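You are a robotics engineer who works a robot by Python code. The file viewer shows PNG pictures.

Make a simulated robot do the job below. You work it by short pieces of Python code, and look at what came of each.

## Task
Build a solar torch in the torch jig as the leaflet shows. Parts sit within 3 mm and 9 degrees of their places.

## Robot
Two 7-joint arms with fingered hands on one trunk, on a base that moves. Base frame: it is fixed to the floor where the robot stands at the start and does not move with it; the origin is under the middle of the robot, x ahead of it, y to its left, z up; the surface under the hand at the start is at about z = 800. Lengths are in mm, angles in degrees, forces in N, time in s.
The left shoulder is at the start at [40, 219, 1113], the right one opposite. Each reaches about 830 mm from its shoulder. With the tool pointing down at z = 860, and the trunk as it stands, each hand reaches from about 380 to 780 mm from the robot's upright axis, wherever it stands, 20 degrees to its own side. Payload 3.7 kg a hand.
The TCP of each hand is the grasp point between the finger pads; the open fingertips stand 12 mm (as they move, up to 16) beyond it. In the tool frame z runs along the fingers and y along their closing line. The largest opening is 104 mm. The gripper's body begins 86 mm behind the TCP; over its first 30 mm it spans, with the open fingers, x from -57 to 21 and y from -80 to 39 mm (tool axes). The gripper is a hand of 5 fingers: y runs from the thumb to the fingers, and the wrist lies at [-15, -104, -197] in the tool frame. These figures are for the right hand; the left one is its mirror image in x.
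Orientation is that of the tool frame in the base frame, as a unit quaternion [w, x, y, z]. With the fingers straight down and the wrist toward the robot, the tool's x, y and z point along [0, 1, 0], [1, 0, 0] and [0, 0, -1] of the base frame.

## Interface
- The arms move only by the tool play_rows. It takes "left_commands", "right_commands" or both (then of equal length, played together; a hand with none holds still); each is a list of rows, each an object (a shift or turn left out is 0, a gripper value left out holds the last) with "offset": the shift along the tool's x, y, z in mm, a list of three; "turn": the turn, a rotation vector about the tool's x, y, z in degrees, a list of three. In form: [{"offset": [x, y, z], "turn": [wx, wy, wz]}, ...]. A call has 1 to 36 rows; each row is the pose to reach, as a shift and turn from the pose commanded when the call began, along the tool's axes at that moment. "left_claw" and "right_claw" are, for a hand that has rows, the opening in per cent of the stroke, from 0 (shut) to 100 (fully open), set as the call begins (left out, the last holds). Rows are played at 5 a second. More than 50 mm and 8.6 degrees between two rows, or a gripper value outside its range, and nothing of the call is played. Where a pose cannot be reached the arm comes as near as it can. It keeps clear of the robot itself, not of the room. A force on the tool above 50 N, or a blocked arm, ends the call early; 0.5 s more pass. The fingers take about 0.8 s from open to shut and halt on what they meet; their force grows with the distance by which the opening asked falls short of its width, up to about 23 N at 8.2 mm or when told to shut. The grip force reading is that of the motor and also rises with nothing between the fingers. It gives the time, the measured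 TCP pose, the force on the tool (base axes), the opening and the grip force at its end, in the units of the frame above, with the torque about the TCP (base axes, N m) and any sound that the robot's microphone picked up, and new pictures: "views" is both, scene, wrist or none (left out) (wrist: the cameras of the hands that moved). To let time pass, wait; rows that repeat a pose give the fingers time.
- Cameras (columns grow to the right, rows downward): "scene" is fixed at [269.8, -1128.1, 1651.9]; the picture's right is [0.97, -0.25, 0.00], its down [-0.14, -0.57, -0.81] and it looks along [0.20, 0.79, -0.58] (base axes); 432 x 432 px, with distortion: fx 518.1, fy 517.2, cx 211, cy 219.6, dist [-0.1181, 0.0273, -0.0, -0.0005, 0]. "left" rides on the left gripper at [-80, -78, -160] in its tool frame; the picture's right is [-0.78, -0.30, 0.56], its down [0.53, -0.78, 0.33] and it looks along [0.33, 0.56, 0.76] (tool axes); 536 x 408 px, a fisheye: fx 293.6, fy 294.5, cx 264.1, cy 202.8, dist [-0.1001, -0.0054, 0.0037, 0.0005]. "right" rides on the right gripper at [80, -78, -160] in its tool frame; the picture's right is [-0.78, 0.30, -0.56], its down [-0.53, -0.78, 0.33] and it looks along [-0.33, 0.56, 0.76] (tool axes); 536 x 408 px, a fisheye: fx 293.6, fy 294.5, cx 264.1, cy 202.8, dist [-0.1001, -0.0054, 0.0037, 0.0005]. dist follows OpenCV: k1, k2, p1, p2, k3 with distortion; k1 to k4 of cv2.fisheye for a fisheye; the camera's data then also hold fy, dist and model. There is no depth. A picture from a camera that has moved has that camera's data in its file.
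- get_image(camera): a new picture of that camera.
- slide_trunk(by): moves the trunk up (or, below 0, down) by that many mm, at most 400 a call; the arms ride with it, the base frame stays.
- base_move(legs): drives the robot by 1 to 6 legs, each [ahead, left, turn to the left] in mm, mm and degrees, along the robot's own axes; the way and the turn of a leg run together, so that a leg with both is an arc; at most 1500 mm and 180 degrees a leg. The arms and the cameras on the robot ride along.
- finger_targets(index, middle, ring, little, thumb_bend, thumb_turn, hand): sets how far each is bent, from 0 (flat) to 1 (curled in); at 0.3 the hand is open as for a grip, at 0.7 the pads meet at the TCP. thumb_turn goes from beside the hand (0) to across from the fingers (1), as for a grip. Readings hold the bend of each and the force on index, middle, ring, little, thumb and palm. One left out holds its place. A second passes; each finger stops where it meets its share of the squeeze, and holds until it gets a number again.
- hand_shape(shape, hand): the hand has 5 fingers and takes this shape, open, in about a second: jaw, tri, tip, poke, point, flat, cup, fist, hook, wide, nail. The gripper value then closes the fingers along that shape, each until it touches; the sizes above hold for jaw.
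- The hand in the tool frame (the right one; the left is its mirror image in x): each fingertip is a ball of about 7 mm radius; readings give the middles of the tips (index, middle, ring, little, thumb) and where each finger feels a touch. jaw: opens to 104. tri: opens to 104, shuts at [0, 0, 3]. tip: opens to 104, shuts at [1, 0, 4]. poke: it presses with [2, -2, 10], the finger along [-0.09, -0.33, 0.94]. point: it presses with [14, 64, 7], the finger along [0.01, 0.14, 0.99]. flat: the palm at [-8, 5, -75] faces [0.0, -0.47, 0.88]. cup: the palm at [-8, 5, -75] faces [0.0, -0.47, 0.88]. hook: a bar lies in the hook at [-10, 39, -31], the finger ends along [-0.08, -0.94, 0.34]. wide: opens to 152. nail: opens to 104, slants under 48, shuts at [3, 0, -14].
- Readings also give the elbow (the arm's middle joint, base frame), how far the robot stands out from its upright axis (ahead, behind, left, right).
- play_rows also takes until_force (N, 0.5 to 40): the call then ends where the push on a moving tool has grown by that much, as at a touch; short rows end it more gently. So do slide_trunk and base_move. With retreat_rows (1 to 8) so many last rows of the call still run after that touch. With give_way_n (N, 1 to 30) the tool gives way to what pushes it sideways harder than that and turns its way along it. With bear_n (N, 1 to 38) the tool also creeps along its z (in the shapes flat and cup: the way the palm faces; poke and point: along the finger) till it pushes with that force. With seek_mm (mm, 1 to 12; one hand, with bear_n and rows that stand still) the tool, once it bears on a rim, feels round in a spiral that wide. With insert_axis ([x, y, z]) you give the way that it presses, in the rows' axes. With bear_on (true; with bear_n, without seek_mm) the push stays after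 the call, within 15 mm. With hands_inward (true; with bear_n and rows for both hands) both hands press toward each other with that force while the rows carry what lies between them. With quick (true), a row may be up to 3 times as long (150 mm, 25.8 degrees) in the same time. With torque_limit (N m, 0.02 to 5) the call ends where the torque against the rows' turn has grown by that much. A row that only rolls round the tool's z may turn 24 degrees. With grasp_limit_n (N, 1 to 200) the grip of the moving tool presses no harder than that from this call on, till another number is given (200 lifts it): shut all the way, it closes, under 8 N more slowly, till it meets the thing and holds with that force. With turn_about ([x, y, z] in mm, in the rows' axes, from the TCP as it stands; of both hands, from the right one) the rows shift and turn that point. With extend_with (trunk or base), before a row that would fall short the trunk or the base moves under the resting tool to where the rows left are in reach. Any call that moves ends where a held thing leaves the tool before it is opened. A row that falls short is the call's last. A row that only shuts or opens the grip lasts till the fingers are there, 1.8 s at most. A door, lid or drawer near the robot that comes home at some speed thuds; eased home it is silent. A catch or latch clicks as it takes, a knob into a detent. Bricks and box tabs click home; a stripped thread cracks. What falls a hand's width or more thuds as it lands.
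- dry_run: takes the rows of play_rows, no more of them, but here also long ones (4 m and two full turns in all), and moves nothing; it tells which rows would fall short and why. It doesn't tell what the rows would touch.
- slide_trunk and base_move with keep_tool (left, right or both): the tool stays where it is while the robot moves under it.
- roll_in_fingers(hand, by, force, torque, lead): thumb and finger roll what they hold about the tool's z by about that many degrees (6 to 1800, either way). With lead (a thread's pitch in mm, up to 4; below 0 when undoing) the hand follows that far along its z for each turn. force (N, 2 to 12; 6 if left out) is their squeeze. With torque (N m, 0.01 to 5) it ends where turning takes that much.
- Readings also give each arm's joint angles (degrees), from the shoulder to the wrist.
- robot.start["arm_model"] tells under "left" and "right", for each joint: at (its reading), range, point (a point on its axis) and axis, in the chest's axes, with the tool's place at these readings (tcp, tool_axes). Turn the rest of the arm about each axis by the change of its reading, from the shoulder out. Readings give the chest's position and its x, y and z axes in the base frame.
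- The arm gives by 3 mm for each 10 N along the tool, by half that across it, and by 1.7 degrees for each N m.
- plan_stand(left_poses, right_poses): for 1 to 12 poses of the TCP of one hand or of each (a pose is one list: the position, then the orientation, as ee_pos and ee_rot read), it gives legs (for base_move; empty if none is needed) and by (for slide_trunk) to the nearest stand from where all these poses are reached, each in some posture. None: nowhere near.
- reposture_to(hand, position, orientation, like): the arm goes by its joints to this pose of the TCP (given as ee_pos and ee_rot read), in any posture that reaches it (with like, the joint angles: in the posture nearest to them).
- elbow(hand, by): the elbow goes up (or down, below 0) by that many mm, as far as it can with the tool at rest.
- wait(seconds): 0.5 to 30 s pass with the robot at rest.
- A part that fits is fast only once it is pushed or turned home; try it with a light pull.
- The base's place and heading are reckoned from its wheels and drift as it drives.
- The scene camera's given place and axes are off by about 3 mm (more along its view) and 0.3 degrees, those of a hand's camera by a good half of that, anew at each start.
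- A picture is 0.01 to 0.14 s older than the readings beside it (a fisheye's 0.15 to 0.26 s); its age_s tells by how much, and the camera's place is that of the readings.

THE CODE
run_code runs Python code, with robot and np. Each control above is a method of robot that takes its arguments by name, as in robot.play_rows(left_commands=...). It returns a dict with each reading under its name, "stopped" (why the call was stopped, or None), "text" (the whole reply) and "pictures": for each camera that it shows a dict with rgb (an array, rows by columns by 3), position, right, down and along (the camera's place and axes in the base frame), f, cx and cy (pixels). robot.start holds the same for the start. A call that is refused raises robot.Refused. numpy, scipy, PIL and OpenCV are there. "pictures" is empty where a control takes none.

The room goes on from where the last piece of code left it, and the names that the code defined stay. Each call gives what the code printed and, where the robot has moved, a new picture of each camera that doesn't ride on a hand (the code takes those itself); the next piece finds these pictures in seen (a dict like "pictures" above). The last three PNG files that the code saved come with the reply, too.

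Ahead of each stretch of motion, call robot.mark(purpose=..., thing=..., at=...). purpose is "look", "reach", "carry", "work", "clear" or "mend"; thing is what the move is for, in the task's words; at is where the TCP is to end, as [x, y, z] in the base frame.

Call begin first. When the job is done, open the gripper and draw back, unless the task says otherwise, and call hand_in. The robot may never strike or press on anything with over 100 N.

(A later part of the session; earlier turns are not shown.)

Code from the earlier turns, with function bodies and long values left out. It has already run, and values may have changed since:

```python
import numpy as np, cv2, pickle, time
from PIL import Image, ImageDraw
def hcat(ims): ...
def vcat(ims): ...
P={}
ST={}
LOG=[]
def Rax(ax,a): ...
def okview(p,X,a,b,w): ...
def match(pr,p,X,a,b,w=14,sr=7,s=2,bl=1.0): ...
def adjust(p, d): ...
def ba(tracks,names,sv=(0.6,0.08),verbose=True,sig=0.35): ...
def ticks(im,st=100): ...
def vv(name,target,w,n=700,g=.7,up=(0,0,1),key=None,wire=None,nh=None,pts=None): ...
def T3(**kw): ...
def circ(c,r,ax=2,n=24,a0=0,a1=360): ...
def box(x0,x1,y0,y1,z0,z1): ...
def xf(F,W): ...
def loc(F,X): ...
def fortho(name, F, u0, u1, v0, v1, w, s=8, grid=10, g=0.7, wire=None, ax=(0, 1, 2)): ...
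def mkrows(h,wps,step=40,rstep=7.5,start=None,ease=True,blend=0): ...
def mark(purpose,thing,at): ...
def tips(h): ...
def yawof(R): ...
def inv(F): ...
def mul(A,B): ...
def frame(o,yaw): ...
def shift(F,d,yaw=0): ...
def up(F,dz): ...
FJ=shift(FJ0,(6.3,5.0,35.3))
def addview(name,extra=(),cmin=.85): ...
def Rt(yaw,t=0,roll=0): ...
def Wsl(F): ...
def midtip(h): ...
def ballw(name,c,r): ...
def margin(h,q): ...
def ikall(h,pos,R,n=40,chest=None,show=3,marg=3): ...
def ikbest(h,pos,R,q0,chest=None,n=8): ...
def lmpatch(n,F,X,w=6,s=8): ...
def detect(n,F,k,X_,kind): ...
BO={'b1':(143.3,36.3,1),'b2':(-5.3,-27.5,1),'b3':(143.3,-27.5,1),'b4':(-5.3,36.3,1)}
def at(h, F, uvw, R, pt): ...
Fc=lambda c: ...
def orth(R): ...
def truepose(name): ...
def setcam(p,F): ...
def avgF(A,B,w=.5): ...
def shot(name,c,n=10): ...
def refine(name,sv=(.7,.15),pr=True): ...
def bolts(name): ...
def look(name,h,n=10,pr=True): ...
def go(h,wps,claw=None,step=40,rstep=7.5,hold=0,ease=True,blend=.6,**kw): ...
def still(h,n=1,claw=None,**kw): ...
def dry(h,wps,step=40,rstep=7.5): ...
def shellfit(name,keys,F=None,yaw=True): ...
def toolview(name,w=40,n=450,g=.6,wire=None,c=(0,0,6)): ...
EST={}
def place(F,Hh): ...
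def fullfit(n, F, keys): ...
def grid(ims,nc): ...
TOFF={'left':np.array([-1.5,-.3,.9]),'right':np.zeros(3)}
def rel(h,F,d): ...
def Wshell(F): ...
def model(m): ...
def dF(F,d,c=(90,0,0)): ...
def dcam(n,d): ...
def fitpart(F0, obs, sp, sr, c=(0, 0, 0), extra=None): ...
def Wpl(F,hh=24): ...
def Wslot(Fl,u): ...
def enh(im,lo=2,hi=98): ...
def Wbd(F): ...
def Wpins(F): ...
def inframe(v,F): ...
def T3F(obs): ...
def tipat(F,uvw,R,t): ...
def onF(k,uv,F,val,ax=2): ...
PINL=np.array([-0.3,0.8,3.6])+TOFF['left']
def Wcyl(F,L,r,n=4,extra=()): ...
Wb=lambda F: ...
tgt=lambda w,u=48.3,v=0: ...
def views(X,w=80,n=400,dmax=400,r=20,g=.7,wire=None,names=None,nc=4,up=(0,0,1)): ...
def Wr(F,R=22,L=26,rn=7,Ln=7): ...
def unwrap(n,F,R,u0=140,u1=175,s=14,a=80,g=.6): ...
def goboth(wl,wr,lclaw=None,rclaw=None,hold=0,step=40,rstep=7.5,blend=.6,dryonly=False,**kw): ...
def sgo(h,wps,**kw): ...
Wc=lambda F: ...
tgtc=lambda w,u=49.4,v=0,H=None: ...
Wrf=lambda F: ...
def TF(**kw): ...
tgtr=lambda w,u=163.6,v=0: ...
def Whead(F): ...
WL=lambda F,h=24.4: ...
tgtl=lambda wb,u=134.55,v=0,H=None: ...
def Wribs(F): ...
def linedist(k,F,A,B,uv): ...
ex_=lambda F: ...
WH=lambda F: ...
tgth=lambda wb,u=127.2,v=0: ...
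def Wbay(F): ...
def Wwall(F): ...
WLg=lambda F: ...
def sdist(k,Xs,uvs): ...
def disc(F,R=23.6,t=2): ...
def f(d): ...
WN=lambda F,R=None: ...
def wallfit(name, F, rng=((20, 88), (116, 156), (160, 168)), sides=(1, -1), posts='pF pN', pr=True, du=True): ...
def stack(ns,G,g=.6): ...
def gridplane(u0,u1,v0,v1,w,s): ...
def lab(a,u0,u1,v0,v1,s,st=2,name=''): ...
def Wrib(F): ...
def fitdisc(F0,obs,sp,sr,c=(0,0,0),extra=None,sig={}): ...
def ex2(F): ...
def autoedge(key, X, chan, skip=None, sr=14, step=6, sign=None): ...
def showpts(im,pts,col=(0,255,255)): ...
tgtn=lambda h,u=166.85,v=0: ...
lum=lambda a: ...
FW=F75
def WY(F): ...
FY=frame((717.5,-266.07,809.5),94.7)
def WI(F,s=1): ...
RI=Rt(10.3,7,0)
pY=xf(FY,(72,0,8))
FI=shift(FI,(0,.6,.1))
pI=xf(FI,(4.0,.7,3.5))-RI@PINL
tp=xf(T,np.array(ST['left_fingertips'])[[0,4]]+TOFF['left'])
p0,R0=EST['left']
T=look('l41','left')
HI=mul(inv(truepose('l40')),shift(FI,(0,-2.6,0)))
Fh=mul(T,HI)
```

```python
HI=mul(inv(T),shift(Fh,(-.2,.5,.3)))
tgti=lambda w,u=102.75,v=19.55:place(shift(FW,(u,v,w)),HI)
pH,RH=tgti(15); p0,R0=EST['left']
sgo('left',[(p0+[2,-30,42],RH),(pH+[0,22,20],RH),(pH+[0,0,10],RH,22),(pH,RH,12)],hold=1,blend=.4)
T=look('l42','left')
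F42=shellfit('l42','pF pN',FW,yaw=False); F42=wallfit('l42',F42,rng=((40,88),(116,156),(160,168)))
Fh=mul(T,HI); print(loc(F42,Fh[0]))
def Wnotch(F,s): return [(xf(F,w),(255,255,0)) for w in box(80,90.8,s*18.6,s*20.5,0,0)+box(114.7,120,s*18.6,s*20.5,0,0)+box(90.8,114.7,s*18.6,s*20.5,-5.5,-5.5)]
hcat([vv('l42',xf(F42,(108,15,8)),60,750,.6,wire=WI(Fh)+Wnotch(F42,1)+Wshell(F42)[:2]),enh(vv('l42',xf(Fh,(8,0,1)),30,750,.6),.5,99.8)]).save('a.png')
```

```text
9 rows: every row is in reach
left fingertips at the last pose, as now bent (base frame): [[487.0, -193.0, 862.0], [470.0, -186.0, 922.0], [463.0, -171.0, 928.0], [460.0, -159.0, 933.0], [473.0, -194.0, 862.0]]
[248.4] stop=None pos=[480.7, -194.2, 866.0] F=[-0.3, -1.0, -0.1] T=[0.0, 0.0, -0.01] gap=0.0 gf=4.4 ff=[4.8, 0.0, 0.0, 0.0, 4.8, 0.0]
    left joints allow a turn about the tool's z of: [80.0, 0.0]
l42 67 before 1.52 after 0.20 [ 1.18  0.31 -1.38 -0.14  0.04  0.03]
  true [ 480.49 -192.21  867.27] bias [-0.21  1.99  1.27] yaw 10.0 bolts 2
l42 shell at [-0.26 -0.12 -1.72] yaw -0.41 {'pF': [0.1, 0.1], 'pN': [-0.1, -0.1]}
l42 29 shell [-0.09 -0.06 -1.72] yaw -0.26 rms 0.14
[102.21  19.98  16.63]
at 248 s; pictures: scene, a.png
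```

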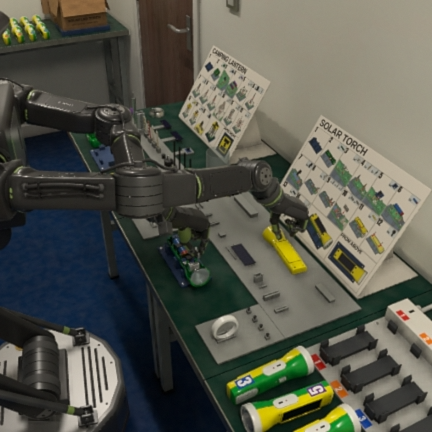

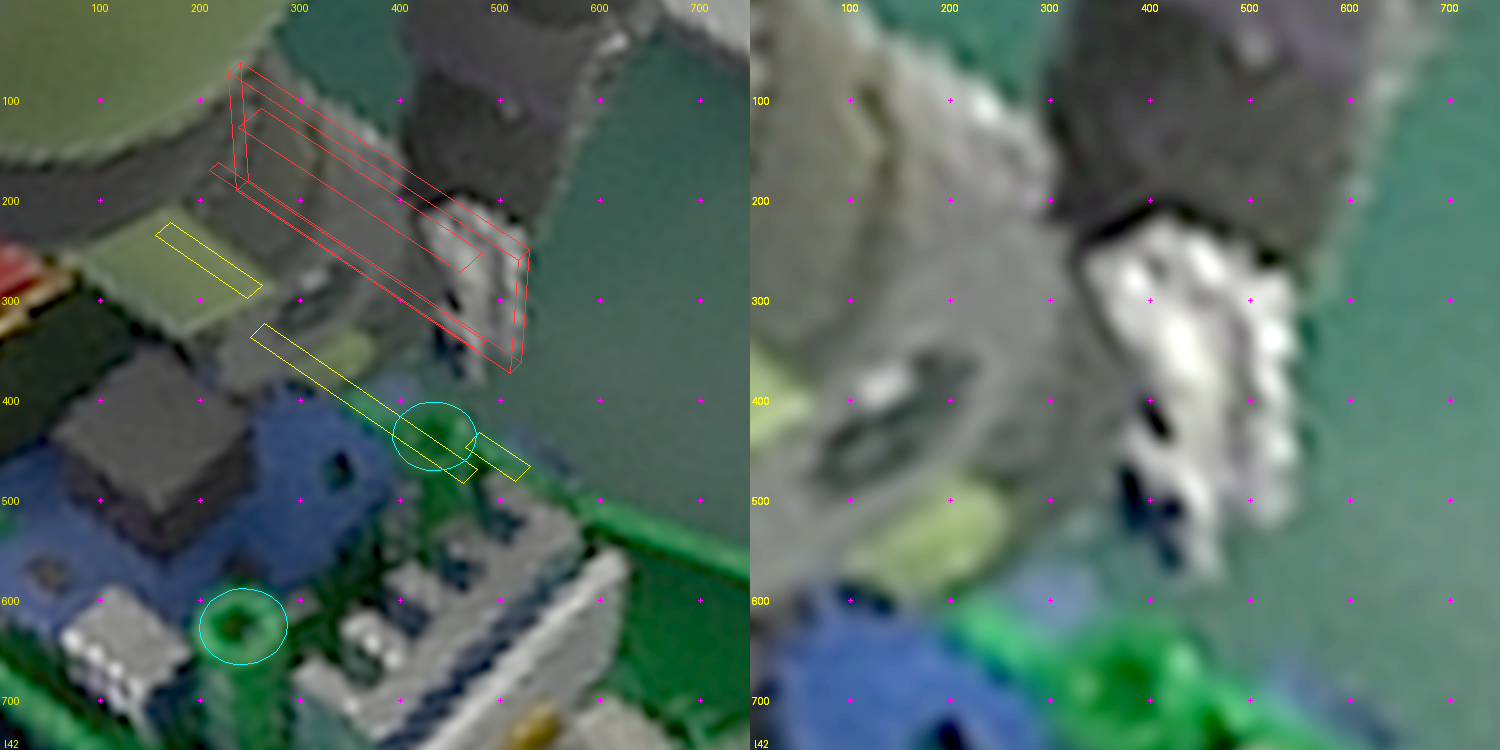

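```python
ex_=lambda F:[linedist('l42',F,(14.6,2.7,7.25),(-14.6,2.7,7.25),uv) for uv in [(245,92),(150,25),(450,222)]]
Fit=fitpart(Fh,[('l42',(14.6,2.7,7.25),(546,283)),('l42',(14.6,2,-7.25),(528,521)),('l42',(13.9,-1.85,-7.25),(455,577))],np.array([.7,.5,.8]),np.array([8,3,6]),c=(4,.7,3.7),extra=ex_)
print(ex_(Fit)); print(loc(F42,xf(Fit,np.array([(12,0,6),(-12,0,6),(12,0,-7),(-12,0,-7)],float))))
def WI(F,s=1):
    return xf(F,box(-11.25,11.25,-1.3,1.3,5.5,5.5)+box(-14.6,14.6,s*1.3,s*2.7,-7.25,7.25)+box(-13.9,13.9,-s*2.4,-s*1.3,-7.25,-.85))
hcat([vv('l42',xf(Fh,(8,0,1)),30,750,.6,wire=WI(Fit)),vv('l41',xf(mul(truepose('l41'),HI),(8,0,1)),30,750,.6,wire=WI(mul(truepose('l41'),mul(inv(T),Fit))))]).save('a.png')
```

```text
fit [-0.38  0.59  1.25 -0.79 -0.85 -2.63] res [ 0.1  0.1  0.   0.1 -0.  -0.2]
[np.float64(0.06032170607379024), np.float64(-0.6185255938546185), np.float64(-0.13889427395131496)]
[[113.77  20.15  23.99]
 [ 89.8   21.34  23.68]
 [113.93  20.03  10.99]
 [ 89.96  21.22  10.68]]
at 248 s; pictures: a.png
```

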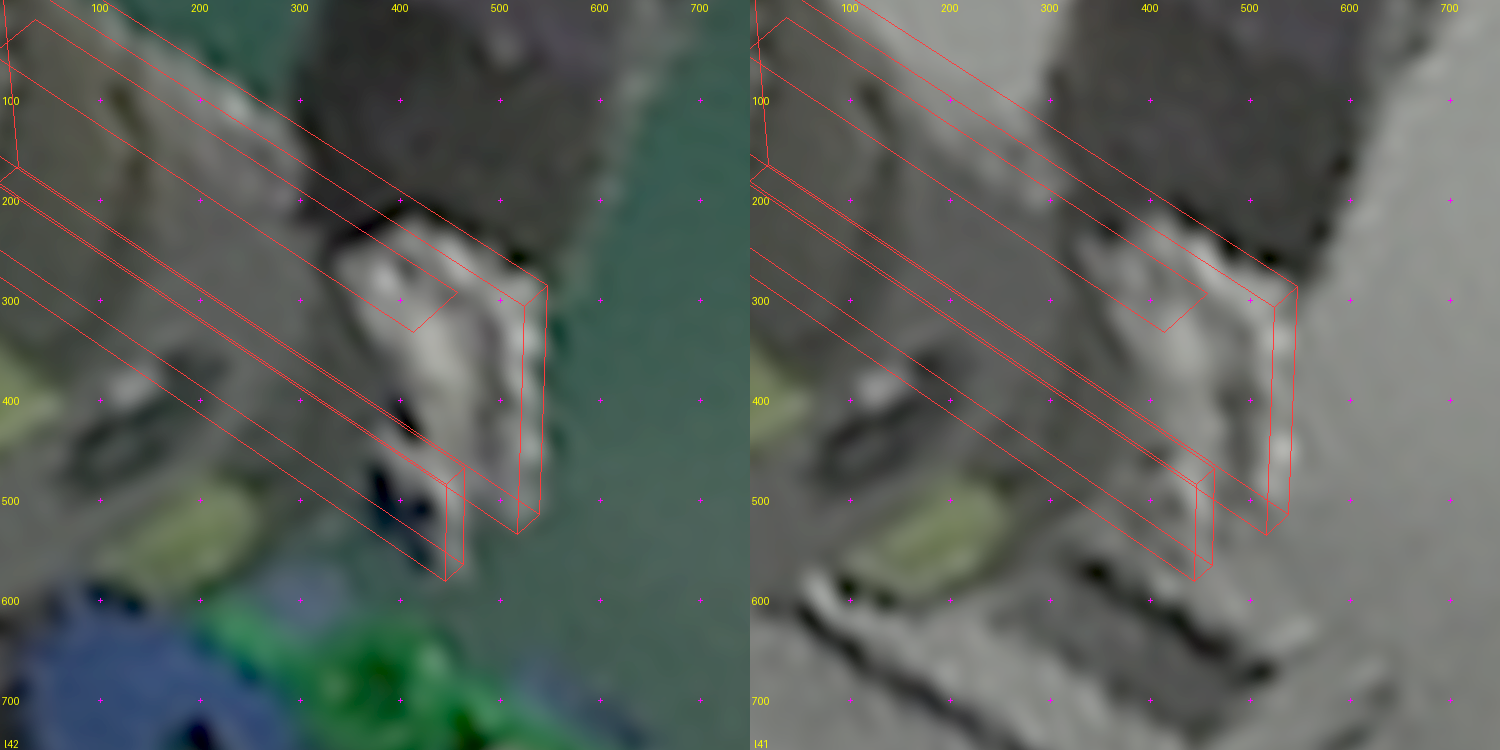

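```python
HI=mul(inv(T),Fit); FW=F42
print(ST['left_joint angles'],robot.start['arm_model']['left']['range'], loc(HI,np.array(ST['left_fingertips'])[[0,4]]+TOFF['left']))
r=dry('left',[(*tgti(12),4),(*tgti(4),4)])
```

```text
[81.0, -20.2, -97.0, 68.7, -140.2, 92.0, -78.2] [[-66.0, 170.0], [-23.0, 147.0], [-147.0, 147.0], [2.0, 144.0], [-164.0, 164.0], [-115.0, 115.0], [-172.0, 172.0]] [[ 4.83  6.36  2.62]
 [ 4.1  -7.4   1.74]]
5 rows: every row is in reach
left fingertips at the last pose, as now bent (base frame): [[486.0, -194.0, 849.0], [468.0, -188.0, 908.0], [460.0, -174.0, 915.0], [457.0, -162.0, 920.0], [472.0, -196.0, 848.0]]
at 248 s; pictures: scene
```

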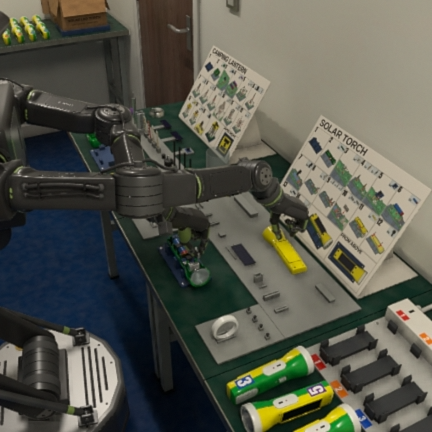

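```python
go('left',[(*tgti(13),3),(*tgti(8.2),2.5)],hold=1,ease=False,blend=0,until_force=2.5)
T=look('l43','left')
F43=shellfit('l43','pF pN',FW,yaw=False); F43=wallfit('l43',F43,rng=((40,88),(116,156),(160,168)))
Fh=mul(T,HI); print(loc(F43,xf(Fh,np.array([(12,0,-7.25),(-12,0,-7.25)],float))))
hcat([vv('l43',xf(F43,(112,17,4)),36,750,.6,wire=w) for w in (WI(Fh)+Wnotch(F43,1)+Wshell(F43)[:2],None)]).save('a.png')
```

```text
[249.6] stop=None pos=[480.6, -194.0, 857.0] F=[-0.3, 0.4, 0.9] T=[0.0, 0.0, -0.01] gap=0.0 gf=4.5 ff=[5.0, 0.0, 0.0, 0.0, 5.9, 0.0]
    left joints allow a turn about the tool's z of: [80.0, 0.0]
l43 64 before 0.75 after 0.16 [ 0.54  0.45 -0.91 -0.03 -0.03 -0.04]
  true [ 479.9  -193.1   857.62] bias [-0.7   0.9   0.62] yaw 12.9 bolts 1
l43 shell at [ 1.09 -0.69 -1.72] yaw -0.26 {'pF': [0.2, 0.2], 'pN': [-0.2, -0.2]}
l43 32 shell [ 1.25 -0.3  -1.72] yaw -0.42 rms 0.11
[[113.2   20.26   0.99]
 [ 89.2   20.12   0.94]]
at 250 s; pictures: scene, a.png
```

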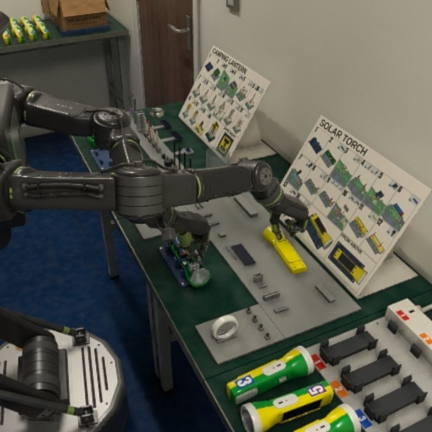

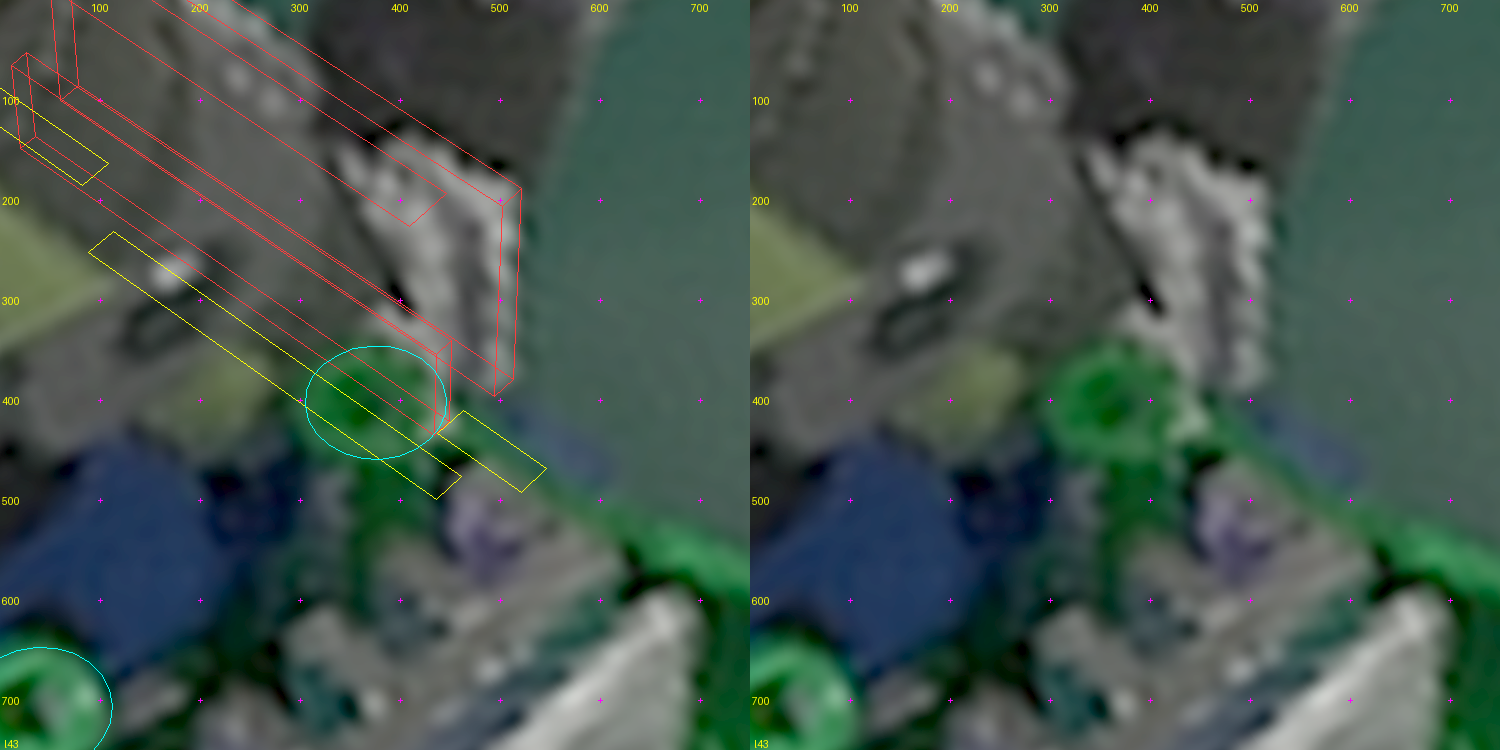

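```python
print(ST['left_touch'],ST['left_fingertips'][4],ST['left_finger forces'])
tp=xf(T,np.array(ST['left_fingertips'])[[0,4]]+TOFF['left']); print(loc(F43,tp))
vcat([hcat([fortho(n,FJ,85,175,-40,30,w,s=8,grid=10,g=.55) for n in ['l42','l43']]) for w in(-1.7,-29)]).save('a.png')
print(BO)
```

```text
[[-1.2, 1.5, 4.1], None, None, None, [-1.5, -3.9, 4.5]] [0.3, -8.5, 3.0] [5.0, 0.0, 0.0, 0.0, 5.9, 0.0]
[[105.98  26.59  10.83]
 [105.33  12.82   9.97]]
{'b1': (143.3, 36.3, 1), 'b2': (-5.3, -27.5, 1), 'b3': (143.3, -27.5, 1), 'b4': (-5.3, 36.3, 1)}
at 250 s; pictures: a.png
```

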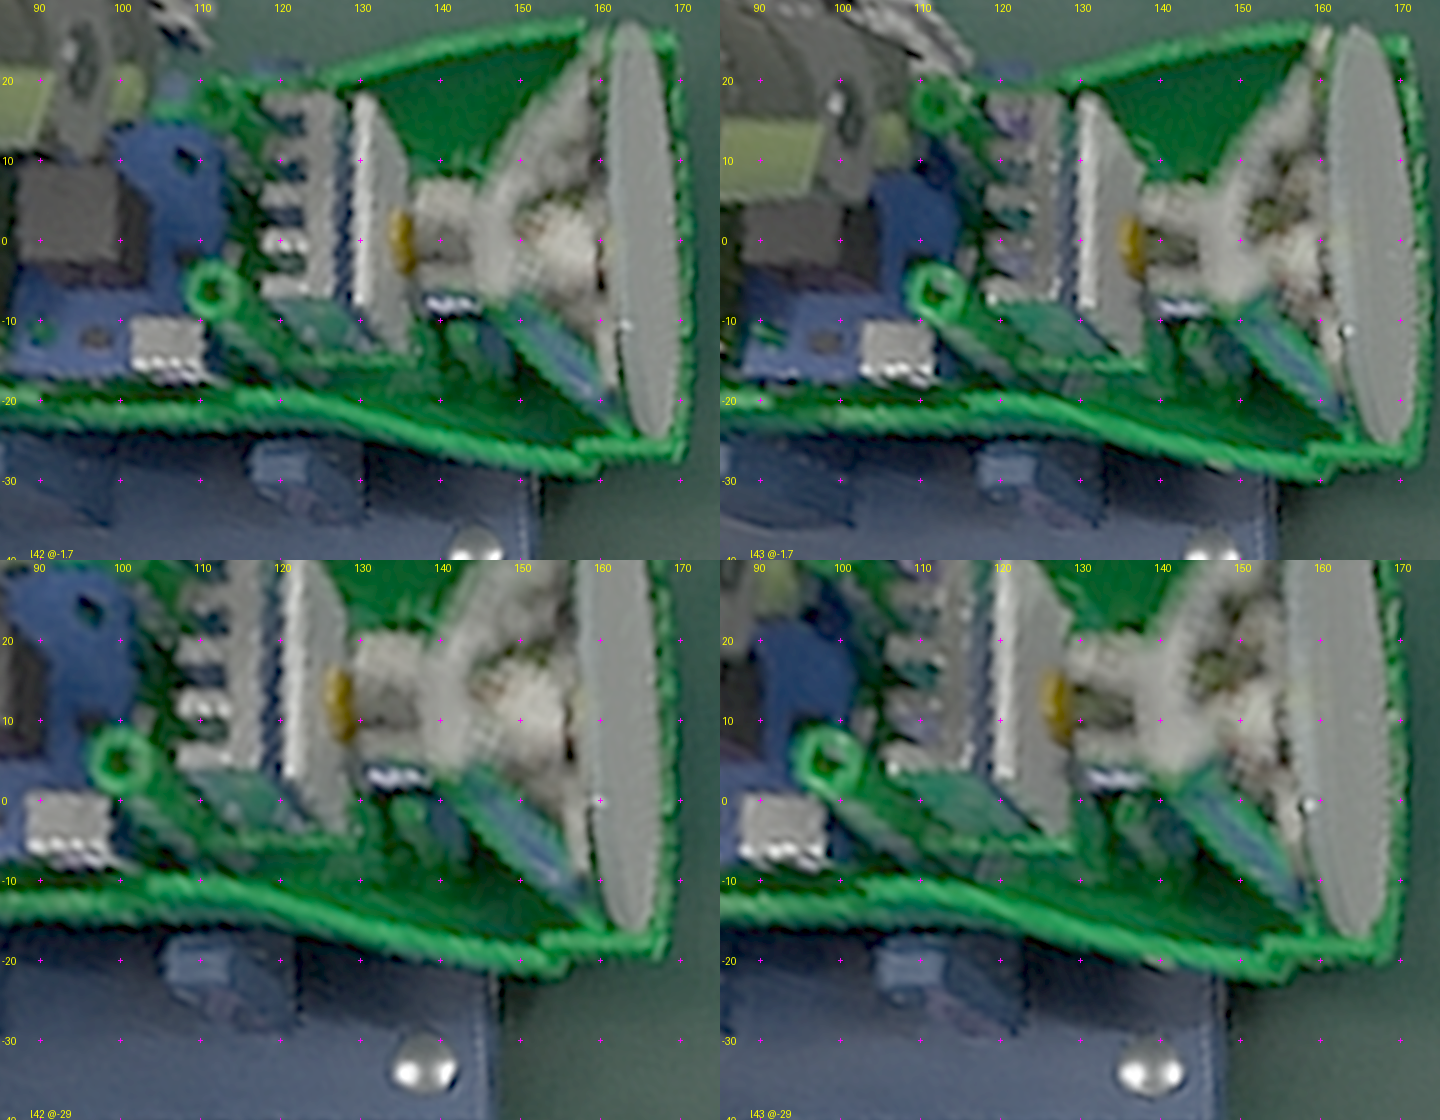

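```python
FW=F43
pin=np.array([4.1,0,1.9])
def tgti2(ub,wb,ang,v=19.55):
    F=shift(FW,(ub,v,wb)); F=mul(F,(np.zeros(3),Rax((0,1,0),-ang))); return place(shift(F,-pin),HI)
w1=tgti2(105.2,10.6,9); w2=tgti2(105.3,8.3,10)
for w in (w1,w2): print(loc(FW,xf(mul(w,HI),np.array([(-11.25,0,-5.5),(11.25,0,-5.5),(-13.9,0,-7.25),(13.9,0,-7.25)]))).round(1).tolist())
w0=(EST['left'][0]+[0,0,2.2],EST['left'][1]); w1=tgti2(105.1,12.6,10)
dry('left',[(*w0,2.5),(*w1,3),(*w2,2)],rstep=4)
```

```text
[[91.2, 19.6, 0.9], [113.4, 19.6, 4.4], [88.9, 19.6, -1.3], [116.3, 19.6, 3.1]]
[[91.5, 19.6, -1.7], [113.6, 19.6, 2.3], [89.2, 19.6, -3.8], [116.5, 19.6, 1.0]]
7 rows: every row is in reach
left fingertips at the last pose, as now bent (base frame): [[485.0, -194.0, 851.0], [465.0, -178.0, 908.0], [458.0, -162.0, 912.0], [455.0, -150.0, 915.0], [471.0, -196.0, 850.0]]
at 250 s; pictures: scene
```

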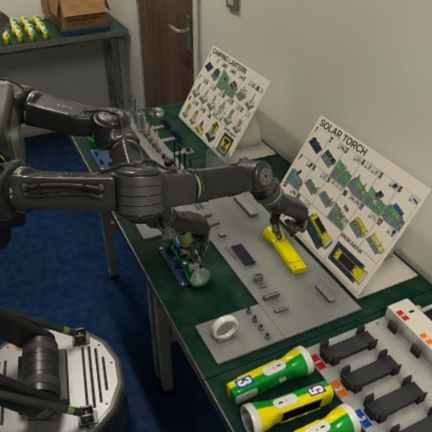

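```python
import inspect
mark('carry','far side insert',list(map(float,w2[0])))
r=go('left',[(*w0,2.5),(*w1,3),(*w2,2)],rstep=4,until_force=4,hold=1)
print(r['stopped']); print(r['text'][:1500])
tp=look('l44','left')
print(tp)
print(P['l44'].keys() if isinstance(P['l44'],dict) else type(P['l44']))
```

```text
[251.8] stop=stopped in row 8 (left hand): the force on the tool changed by as much as was asked; the commanded pose now lies on the row's line, as far along as the tool got pos=[479.3, -193.8, 855.5] F=[0.0, -0.5, 1.9] T=[-0.02, 0.03, 0.02] gap=0.0 gf=5.1 ff=[4.8, 0.0, 0.0, 0.0, 5.7, 0.1]
    left joints allow a turn about the tool's z of: [80.0, -20.0] | stopped in row 8 (left hand): the force on the tool changed by as much as was asked; the commanded pose now lies on the row's line, as far along as the tool got
stopped in row 8 (left hand): the force on the tool changed by as much as was asked; the commanded pose now lies on the row's line, as far along as the tool got
time_s: 251.8
left_ee_pos: [479.3, -193.8, 855.5]
left_ee_rot: [0.102, 0.619, 0.779, -0.001]
left_force: [0.0, -0.5, 1.9]
left_wrist_torque: [-0.02, 0.03, 0.02]
left_finger_gap: 0.0
left_grasp_force: 5.1
left_shape: tip
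left_bend: [0.67, 0.99, 1.0, 1.0, 0.69, 1.0]
left_finger forces: [4.8, 0.0, 0.0, 0.0, 5.7, 0.1]
left_fingertips: [[-1.9, 6.3, 5.2], [8.5, -2.7, -57.5], [24.7, -5.9, -64.0], [37.2, -6.0, -69.1], [-1.2, -9.1, 2.8]]
left_touch: [[-1.0, 0.9, 4.3], -, -, -, [-1.1, -3.9, 5.1]]
left_joint angles: [78.8, -15.7, -97.5, 75.5, -144.3, 89.1, -68.0]
left_elbow: [335.4, 113.1, 1074.4]
right_ee_pos: [704.2, -193.9, 875.0]
right_ee_rot: [0.001, 0.679, 0.734, 0.0]
right_force: [-0.5, -0.2, -0.1]
right_wrist_torque: [-0.04, -0.03, -0.02]
right_finger_gap: 18.5
right_grasp_force: 0.0
right_shape: tip
right_bend: [0.61, 0.93, 0.95, 0.97, 0.62, 1.0]
right_finger forces: [0.0, 0.0, 0.0, 0.1, 0.1, 0.1]
right_fingertips: [[0.2, 17.2, 4.1], [-7.8, -4.0, -46.7], [-25.5, -7.0, -55.0], [-37.7, -7.8, -61.9], [0.1, -18.5, 3.0]]
right_joint angles: [93.9, 23.8, -113.1, 54.3, -95.2, 41.9, -145.3]
right_elbow: [338.5, -329.5, 1147.8]
left joints allow a turn about the tool's z of: [80.0, -20.0]
trunk travel left (down, up): [-371.0, 100.0]
robot x, y, heading: [1.2, -1.1, 0.3]
stands out: [748.0, 361.0, 284.0, 407.0]
chest position: [3.7, -1.8, 1133.5]
chest axes: [[1.0, 0.0, -0.0029], [0.0, 1.0, 0.0017], [0.0029, -0.0017, 1.0]]
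stopped in row 8 (left hand): the force on the tool changed by a
l44 74 before 0.34 after 0.15 [ 0.53 -0.24  0.28 -0.    0.    0.03]
  true [ 478.92 -192.38  855.69] bias [-0.38  1.42  0.19] yaw 13.7 bolts 1
(array([ 478.92, -192.38,  855.69]), array([[-0.21,  0.96,  0.16],
       [ 0.96,  0.24, -0.13],
       [-0.16,  0.13, -0.98]]))
dict_keys(['position', 'right', 'down', 'along', 'f', 'cx', 'cy', 'fy', 'dist', 'model', 'age_s', 'rgb', 'rgbf', 'std', 'st', 'cam'])
at 252 s; pictures: scene
```

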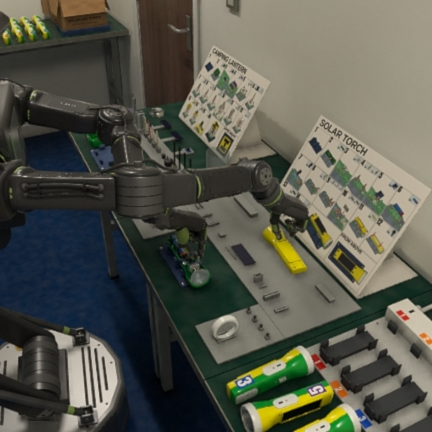

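```python
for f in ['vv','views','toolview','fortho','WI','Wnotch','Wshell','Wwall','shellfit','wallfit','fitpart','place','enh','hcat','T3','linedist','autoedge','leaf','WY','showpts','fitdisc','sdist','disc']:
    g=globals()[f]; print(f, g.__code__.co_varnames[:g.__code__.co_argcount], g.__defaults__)
import os
print(sorted(os.listdir('.'),key=lambda x:os.path.getmtime(x))[-5:], os.getcwd())
print(pin)
```

```text
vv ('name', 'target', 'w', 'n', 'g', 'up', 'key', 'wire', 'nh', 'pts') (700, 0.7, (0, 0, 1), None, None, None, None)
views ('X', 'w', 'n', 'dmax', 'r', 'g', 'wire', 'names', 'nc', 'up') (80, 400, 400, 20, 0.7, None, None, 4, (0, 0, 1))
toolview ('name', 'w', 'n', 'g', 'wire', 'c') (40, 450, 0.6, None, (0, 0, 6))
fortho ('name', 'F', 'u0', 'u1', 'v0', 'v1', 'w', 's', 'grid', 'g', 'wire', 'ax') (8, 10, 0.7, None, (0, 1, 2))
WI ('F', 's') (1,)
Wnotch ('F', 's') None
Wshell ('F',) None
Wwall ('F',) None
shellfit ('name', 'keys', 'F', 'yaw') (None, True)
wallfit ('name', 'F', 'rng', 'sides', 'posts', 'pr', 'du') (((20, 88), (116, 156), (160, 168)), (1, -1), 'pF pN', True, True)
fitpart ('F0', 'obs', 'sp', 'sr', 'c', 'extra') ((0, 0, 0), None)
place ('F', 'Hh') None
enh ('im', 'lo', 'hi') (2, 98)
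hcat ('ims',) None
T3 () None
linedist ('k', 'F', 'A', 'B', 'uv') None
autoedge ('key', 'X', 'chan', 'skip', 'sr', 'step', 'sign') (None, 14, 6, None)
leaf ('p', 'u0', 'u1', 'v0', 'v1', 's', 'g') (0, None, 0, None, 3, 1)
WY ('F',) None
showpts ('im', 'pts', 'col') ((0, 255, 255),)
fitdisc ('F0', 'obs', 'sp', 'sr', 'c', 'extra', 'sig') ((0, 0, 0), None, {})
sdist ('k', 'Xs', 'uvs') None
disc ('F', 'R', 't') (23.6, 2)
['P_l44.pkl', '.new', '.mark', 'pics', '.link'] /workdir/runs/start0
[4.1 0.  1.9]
at 252 s; pictures: none, as the robot has not moved
```

```python
Fi=mul(EST['left'],HI)
print('insert in FW',loc(FW,Fi[0]), FW[1].T@Fi[1])
X=xf(FW,(103,19.5,0))
a=vv('l44',X,70,700,0.6)
b=vv('l44',X,70,700,0.6,wire=WI(Fi,1)+Wnotch(FW,1))
print(type(a))
hcat([a,b]).save('a.png') if hasattr(hcat([a,b]),'save') else Image.fromarray(hcat([a,b])).save('a.png')
```

```text
insert in FW [101.51  19.37   5.95] [[ 0.98  0.   -0.17]
 [-0.    1.    0.  ]
 [ 0.17 -0.    0.98]]
<class 'PIL.Image.Image'>
at 252 s; pictures: a.png
```

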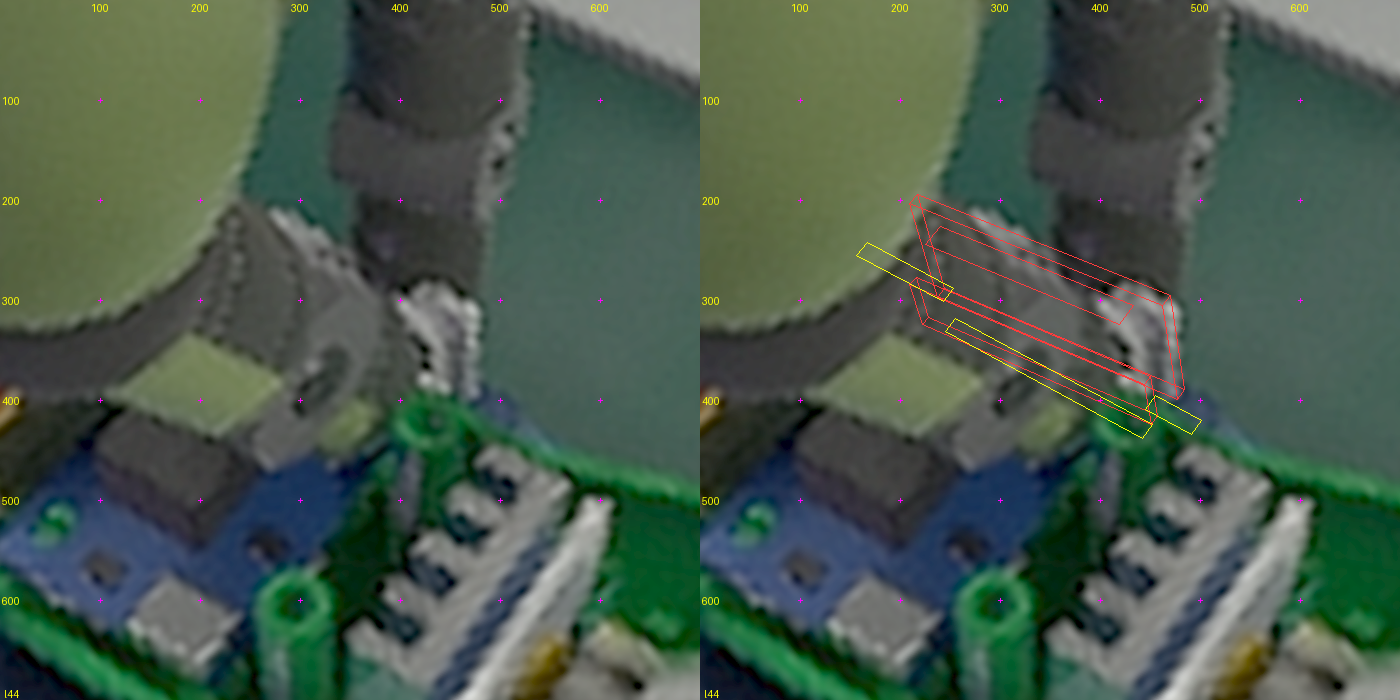

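```python
try:
    F44=wallfit('l44',FW,rng=((116,156),(160,168)),sides=(1,-1))
    print(dF(FW,F44) if 'dF' in globals() else F44)
except Exception as e: print('err',e)
shot('s20','scene')
a=vv('l44',X,200,700,0.7,wire=Wwall(FW))
b=vv('s20',X,120,700,0.7)
hcat([a,b]).save('a.png')
a=vv('l43',xf(FW,(108,19.5,2)),40,700,0.8)
b=vv('l44',xf(FW,(108,19.5,2)),40,700,0.8)
hcat([a,b]).save('b.png')
```

```text
l44 29 shell [ 1.49 -0.96 -1.72] yaw -0.60 rms 0.18
err setting an array element with a sequence. The requested array has an inhomogeneous shape after 2 dimensions. The detected shape was (2, 3) + inhomogeneous part.
at 252 s; pictures: a.png, b.png
```

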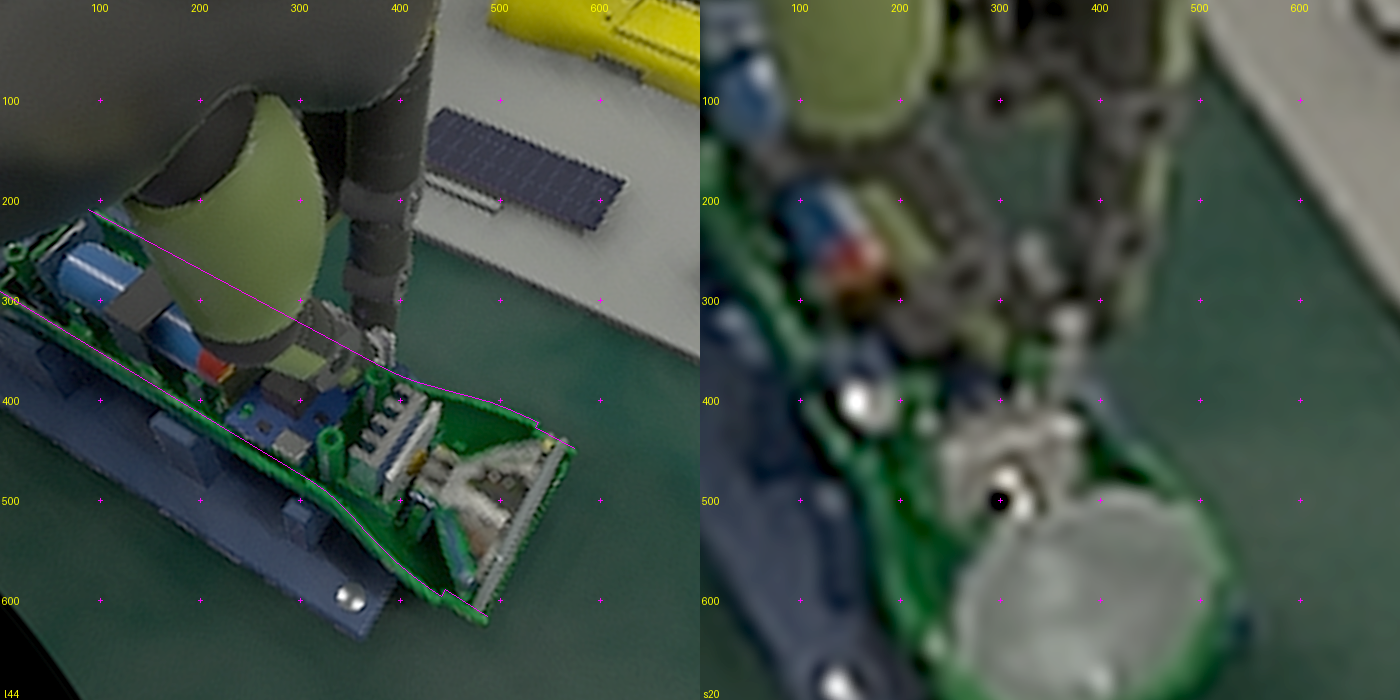

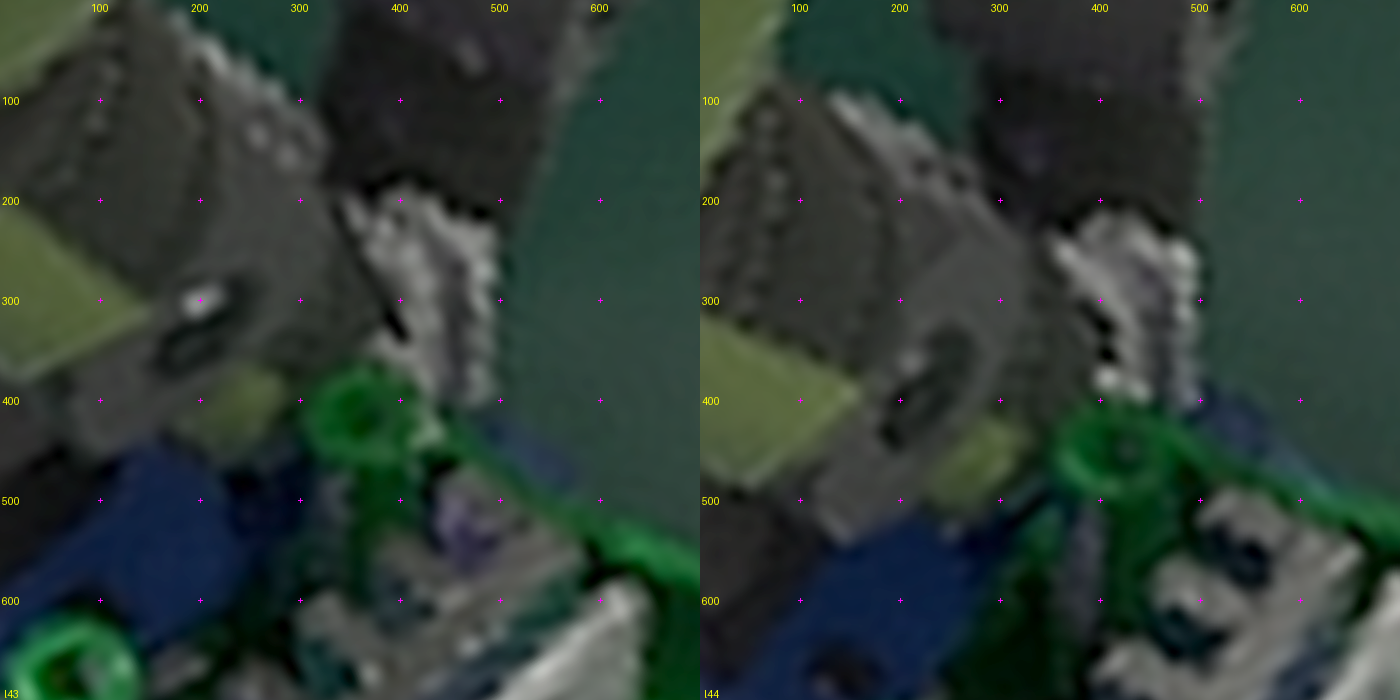

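```python
for nm in ['l42','l43','l44']:
    try:
        Fa=wallfit(nm,FW,rng=((20,88),(116,156),(160,168)),sides=(-1,))
        print(nm,'near', loc(FW,xf(Fa,(103,19.55,0))), loc(FW,xf(Fa,(0,0,0))), loc(FW,xf(Fa,(169,0,0))))
        Fa=wallfit(nm,FW,rng=((120,156),(160,168)),sides=(1,-1))
        print(nm,'head', loc(FW,xf(Fa,(103,19.55,0))), loc(FW,xf(Fa,(0,0,0))), loc(FW,xf(Fa,(169,0,0))))
    except Exception as e: print('err',e)
p,R=EST['left']
for t in [(-1.9,6.3,5.2),(-1.2,-9.1,2.8)]:
    print(loc(FW,p+R@(np.array(t)+TOFF['left'])))
print(TOFF)
for l in LOG[-3:]: print(str(l)[:300])
```

```text
l42 24 shell [-0.24  0.11 -1.72] yaw -0.37 rms 0.16
l42 near [101.49  19.97   0.  ] [-1.49  0.32  0.  ] [167.51   0.49   0.  ]
l42 25 shell [-0.19 -0.14 -1.72] yaw -0.19 rms 0.17
l42 head [101.48  19.83   0.  ] [-1.44 -0.15  0.  ] [167.56   0.55   0.  ]
l43 26 shell [ 1.28 -0.25 -1.72] yaw -0.47 rms 0.12
l43 near [103.05  19.56   0.  ] [0.03 0.1  0.  ] [169.03  -0.05   0.  ]
l43 26 shell [ 1.29 -0.25 -1.72] yaw -0.46 rms 0.12
l43 head [103.05  19.58   0.  ] [0.04 0.09 0.  ] [169.04  -0.01   0.  ]
l44 22 shell [ 1.46 -0.71 -1.72] yaw -0.78 rms 0.21
l44 near [103.34  18.93   0.  ] [0.22 0.02 0.  ] [169.22  -1.03   0.  ]
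l44 27 shell [ 1.5  -1.08 -1.72] yaw -0.52 rms 0.14
l44 head [103.29  18.72   0.  ] [ 0.26 -0.66  0.  ] [169.26  -0.94   0.  ]
[106.74  27.     8.44]
[106.71  11.4    8.74]
{'left': array([-1.5, -0.3,  0.9]), 'right': array([0., 0., 0.])}
('left', [(array([469.1 ,   1.25, 882.95]), array([[-0.17,  0.98,  0.12],
       [ 0.98,  0.17,  0.02],
       [-0.  ,  0.12, -0.99]])), (array([ 480.06, -170.52,  885.63]), array([[-0.17,  0.98,  0.12],
       [ 0.98,  0.17,  0.02],
       [-0.  ,  0.12, -0.99]])), (array([ 480.06, -192.52,  875.63
('left', [(array([ 479.6 , -193.33,  862.4 ]), array([[-0.22,  0.97,  0.13],
       [ 0.97,  0.22,  0.04],
       [ 0.01,  0.14, -0.99]]), 3), (array([ 479.6 , -193.33,  857.6 ]), array([[-0.22,  0.97,  0.13],
       [ 0.97,  0.22,  0.04],
       [ 0.01,  0.14, -0.99]]), 2.5)], "time_s: 249.6\nleft_
('left', [(array([ 479.9 , -193.1 ,  859.82]), array([[-0.23,  0.97,  0.13],
       [ 0.97,  0.22,  0.04],
       [ 0.01,  0.14, -0.99]]), 2.5), (array([ 479.07, -192.22,  859.76]), array([[-0.22,  0.96,  0.16],
       [ 0.96,  0.24, -0.13],
       [-0.16,  0.13, -0.98]]), 3), (array([ 479.1 , -192.
at 252 s; pictures: none, as the robot has not moved
```

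```python
import re
for l in LOG[-4:]:
    t=l[2]
    for k in ['time_s','left_ee_pos','left_force','left_wrist_torque','left_finger forces','left_fingertips','left_touch','left_bend']:
        m=re.search('^'+k+'.*$',t,re.M)
        if m: print(m.group(0)[:110])
    print()
X=xf(FW,(103,19.5,4))
hcat([toolview('l43',40,700,0.7),toolview('l44',40,700,0.7)]).save('a.png')
```

```text
time_s: 246.3
left_ee_pos: [467.5, 30.7, 840.5]
left_force: [0.2, 0.0, -0.1]
left_wrist_torque: [0.01, 0.02, -0.02]
left_finger forces: [4.8, 0.1, 0.1, 0.0, 5.0, 0.0]
left_fingertips: [[-1.1, 5.2, 4.0], [8.5, -2.7, -57.5], [24.7, -5.9, -64.0], [37.2, -6.0, -69.1], [0.3, -8.5, 
left_touch: [[-0.5, 0.4, 4.5], -, -, -, [-0.4, -3.2, 2.6]]
left_bend: [0.69, 0.99, 1.0, 1.0, 0.69, 1.0]

time_s: 248.4
left_ee_pos: [480.7, -194.2, 866.0]
left_force: [-0.3, -1.0, -0.1]
left_wrist_torque: [0.0, 0.0, -0.01]
left_finger forces: [4.8, 0.0, 0.0, 0.0, 4.8, 0.0]
left_fingertips: [[-1.1, 5.2, 4.0], [8.5, -2.7, -57.5], [24.7, -5.9, -64.0], [37.2, -6.0, -69.1], [0.3, -8.5, 
left_touch: [[-0.9, 0.6, 4.4], -, -, -, [0.5, -3.6, 3.3]]
left_bend: [0.69, 0.99, 1.0, 1.0, 0.69, 1.0]

time_s: 249.6
left_ee_pos: [480.6, -194.0, 857.0]
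left_force: [-0.3, 0.4, 0.9]
left_wrist_torque: [0.0, 0.0, -0.01]
left_finger forces: [5.0, 0.0, 0.0, 0.0, 5.9, 0.0]
left_fingertips: [[-1.1, 5.2, 4.0], [8.5, -2.7, -57.5], [24.7, -5.9, -64.0], [37.2, -6.0, -69.1], [0.3, -8.5, 
left_touch: [[-1.2, 1.5, 4.1], -, -, -, [-1.5, -3.9, 4.5]]
left_bend: [0.69, 0.99, 1.0, 1.0, 0.69, 1.0]

time_s: 251.8
left_ee_pos: [479.3, -193.8, 855.5]
left_force: [0.0, -0.5, 1.9]
left_wrist_torque: [-0.02, 0.03, 0.02]
left_finger forces: [4.8, 0.0, 0.0, 0.0, 5.7, 0.1]
left_fingertips: [[-1.9, 6.3, 5.2], [8.5, -2.7, -57.5], [24.7, -5.9, -64.0], [37.2, -6.0, -69.1], [-1.2, -9.1,
left_touch: [[-1.0, 0.9, 4.3], -, -, -, [-1.1, -3.9, 5.1]]
left_bend: [0.67, 0.99, 1.0, 1.0, 0.69, 1.0]
at 252 s; pictures: a.png
```

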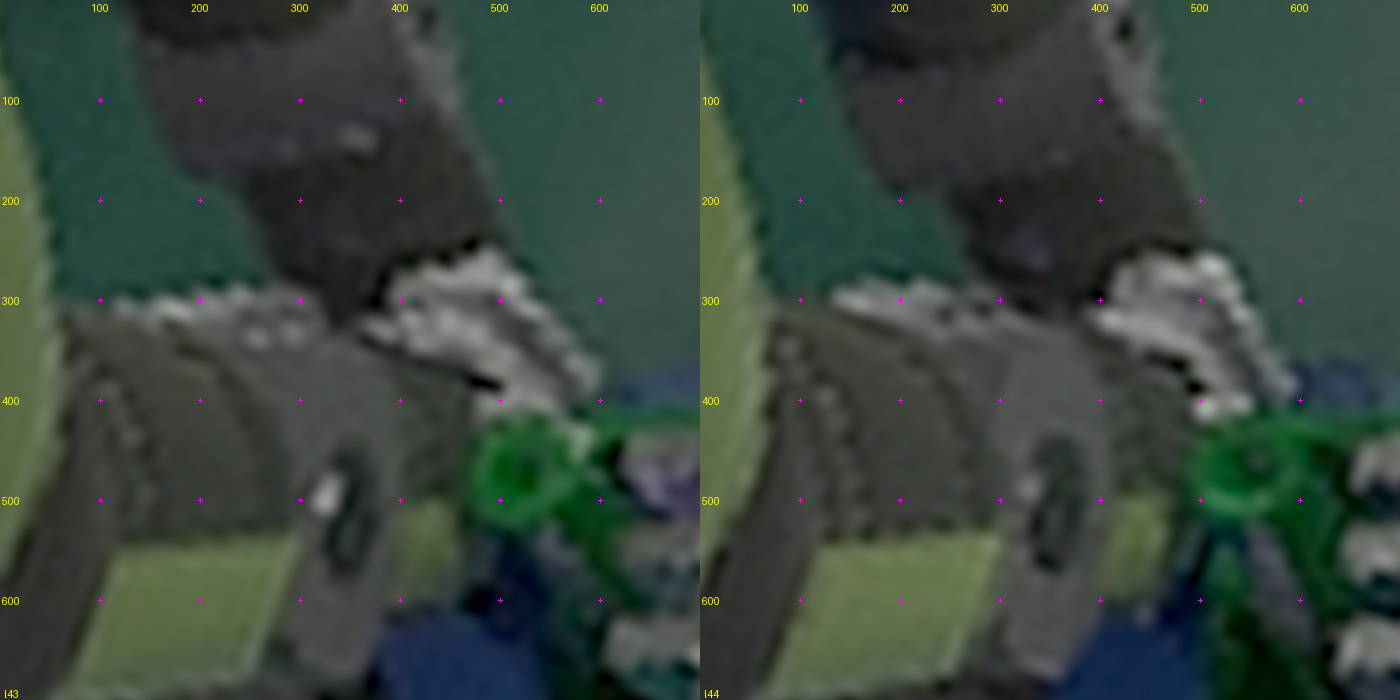

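```python
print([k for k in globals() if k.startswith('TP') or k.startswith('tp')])
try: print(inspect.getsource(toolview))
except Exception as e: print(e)
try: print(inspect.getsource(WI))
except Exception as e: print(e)
ims=[toolview(k,24,500,0.8,c=(-6,-1,8)) for k in ['l42','l43','l44']]
ims2=[toolview(k,24,500,0.8,c=(-6,-1,8),wire=WI(HI,1)) for k in ['l42','l43','l44']]
vcat([hcat(ims),hcat(ims2)]).save('a.png')
```

```text
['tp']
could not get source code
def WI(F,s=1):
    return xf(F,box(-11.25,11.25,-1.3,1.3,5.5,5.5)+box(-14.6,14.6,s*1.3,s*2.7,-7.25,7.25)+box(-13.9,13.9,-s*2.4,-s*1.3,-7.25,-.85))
at 252 s; pictures: a.png
```

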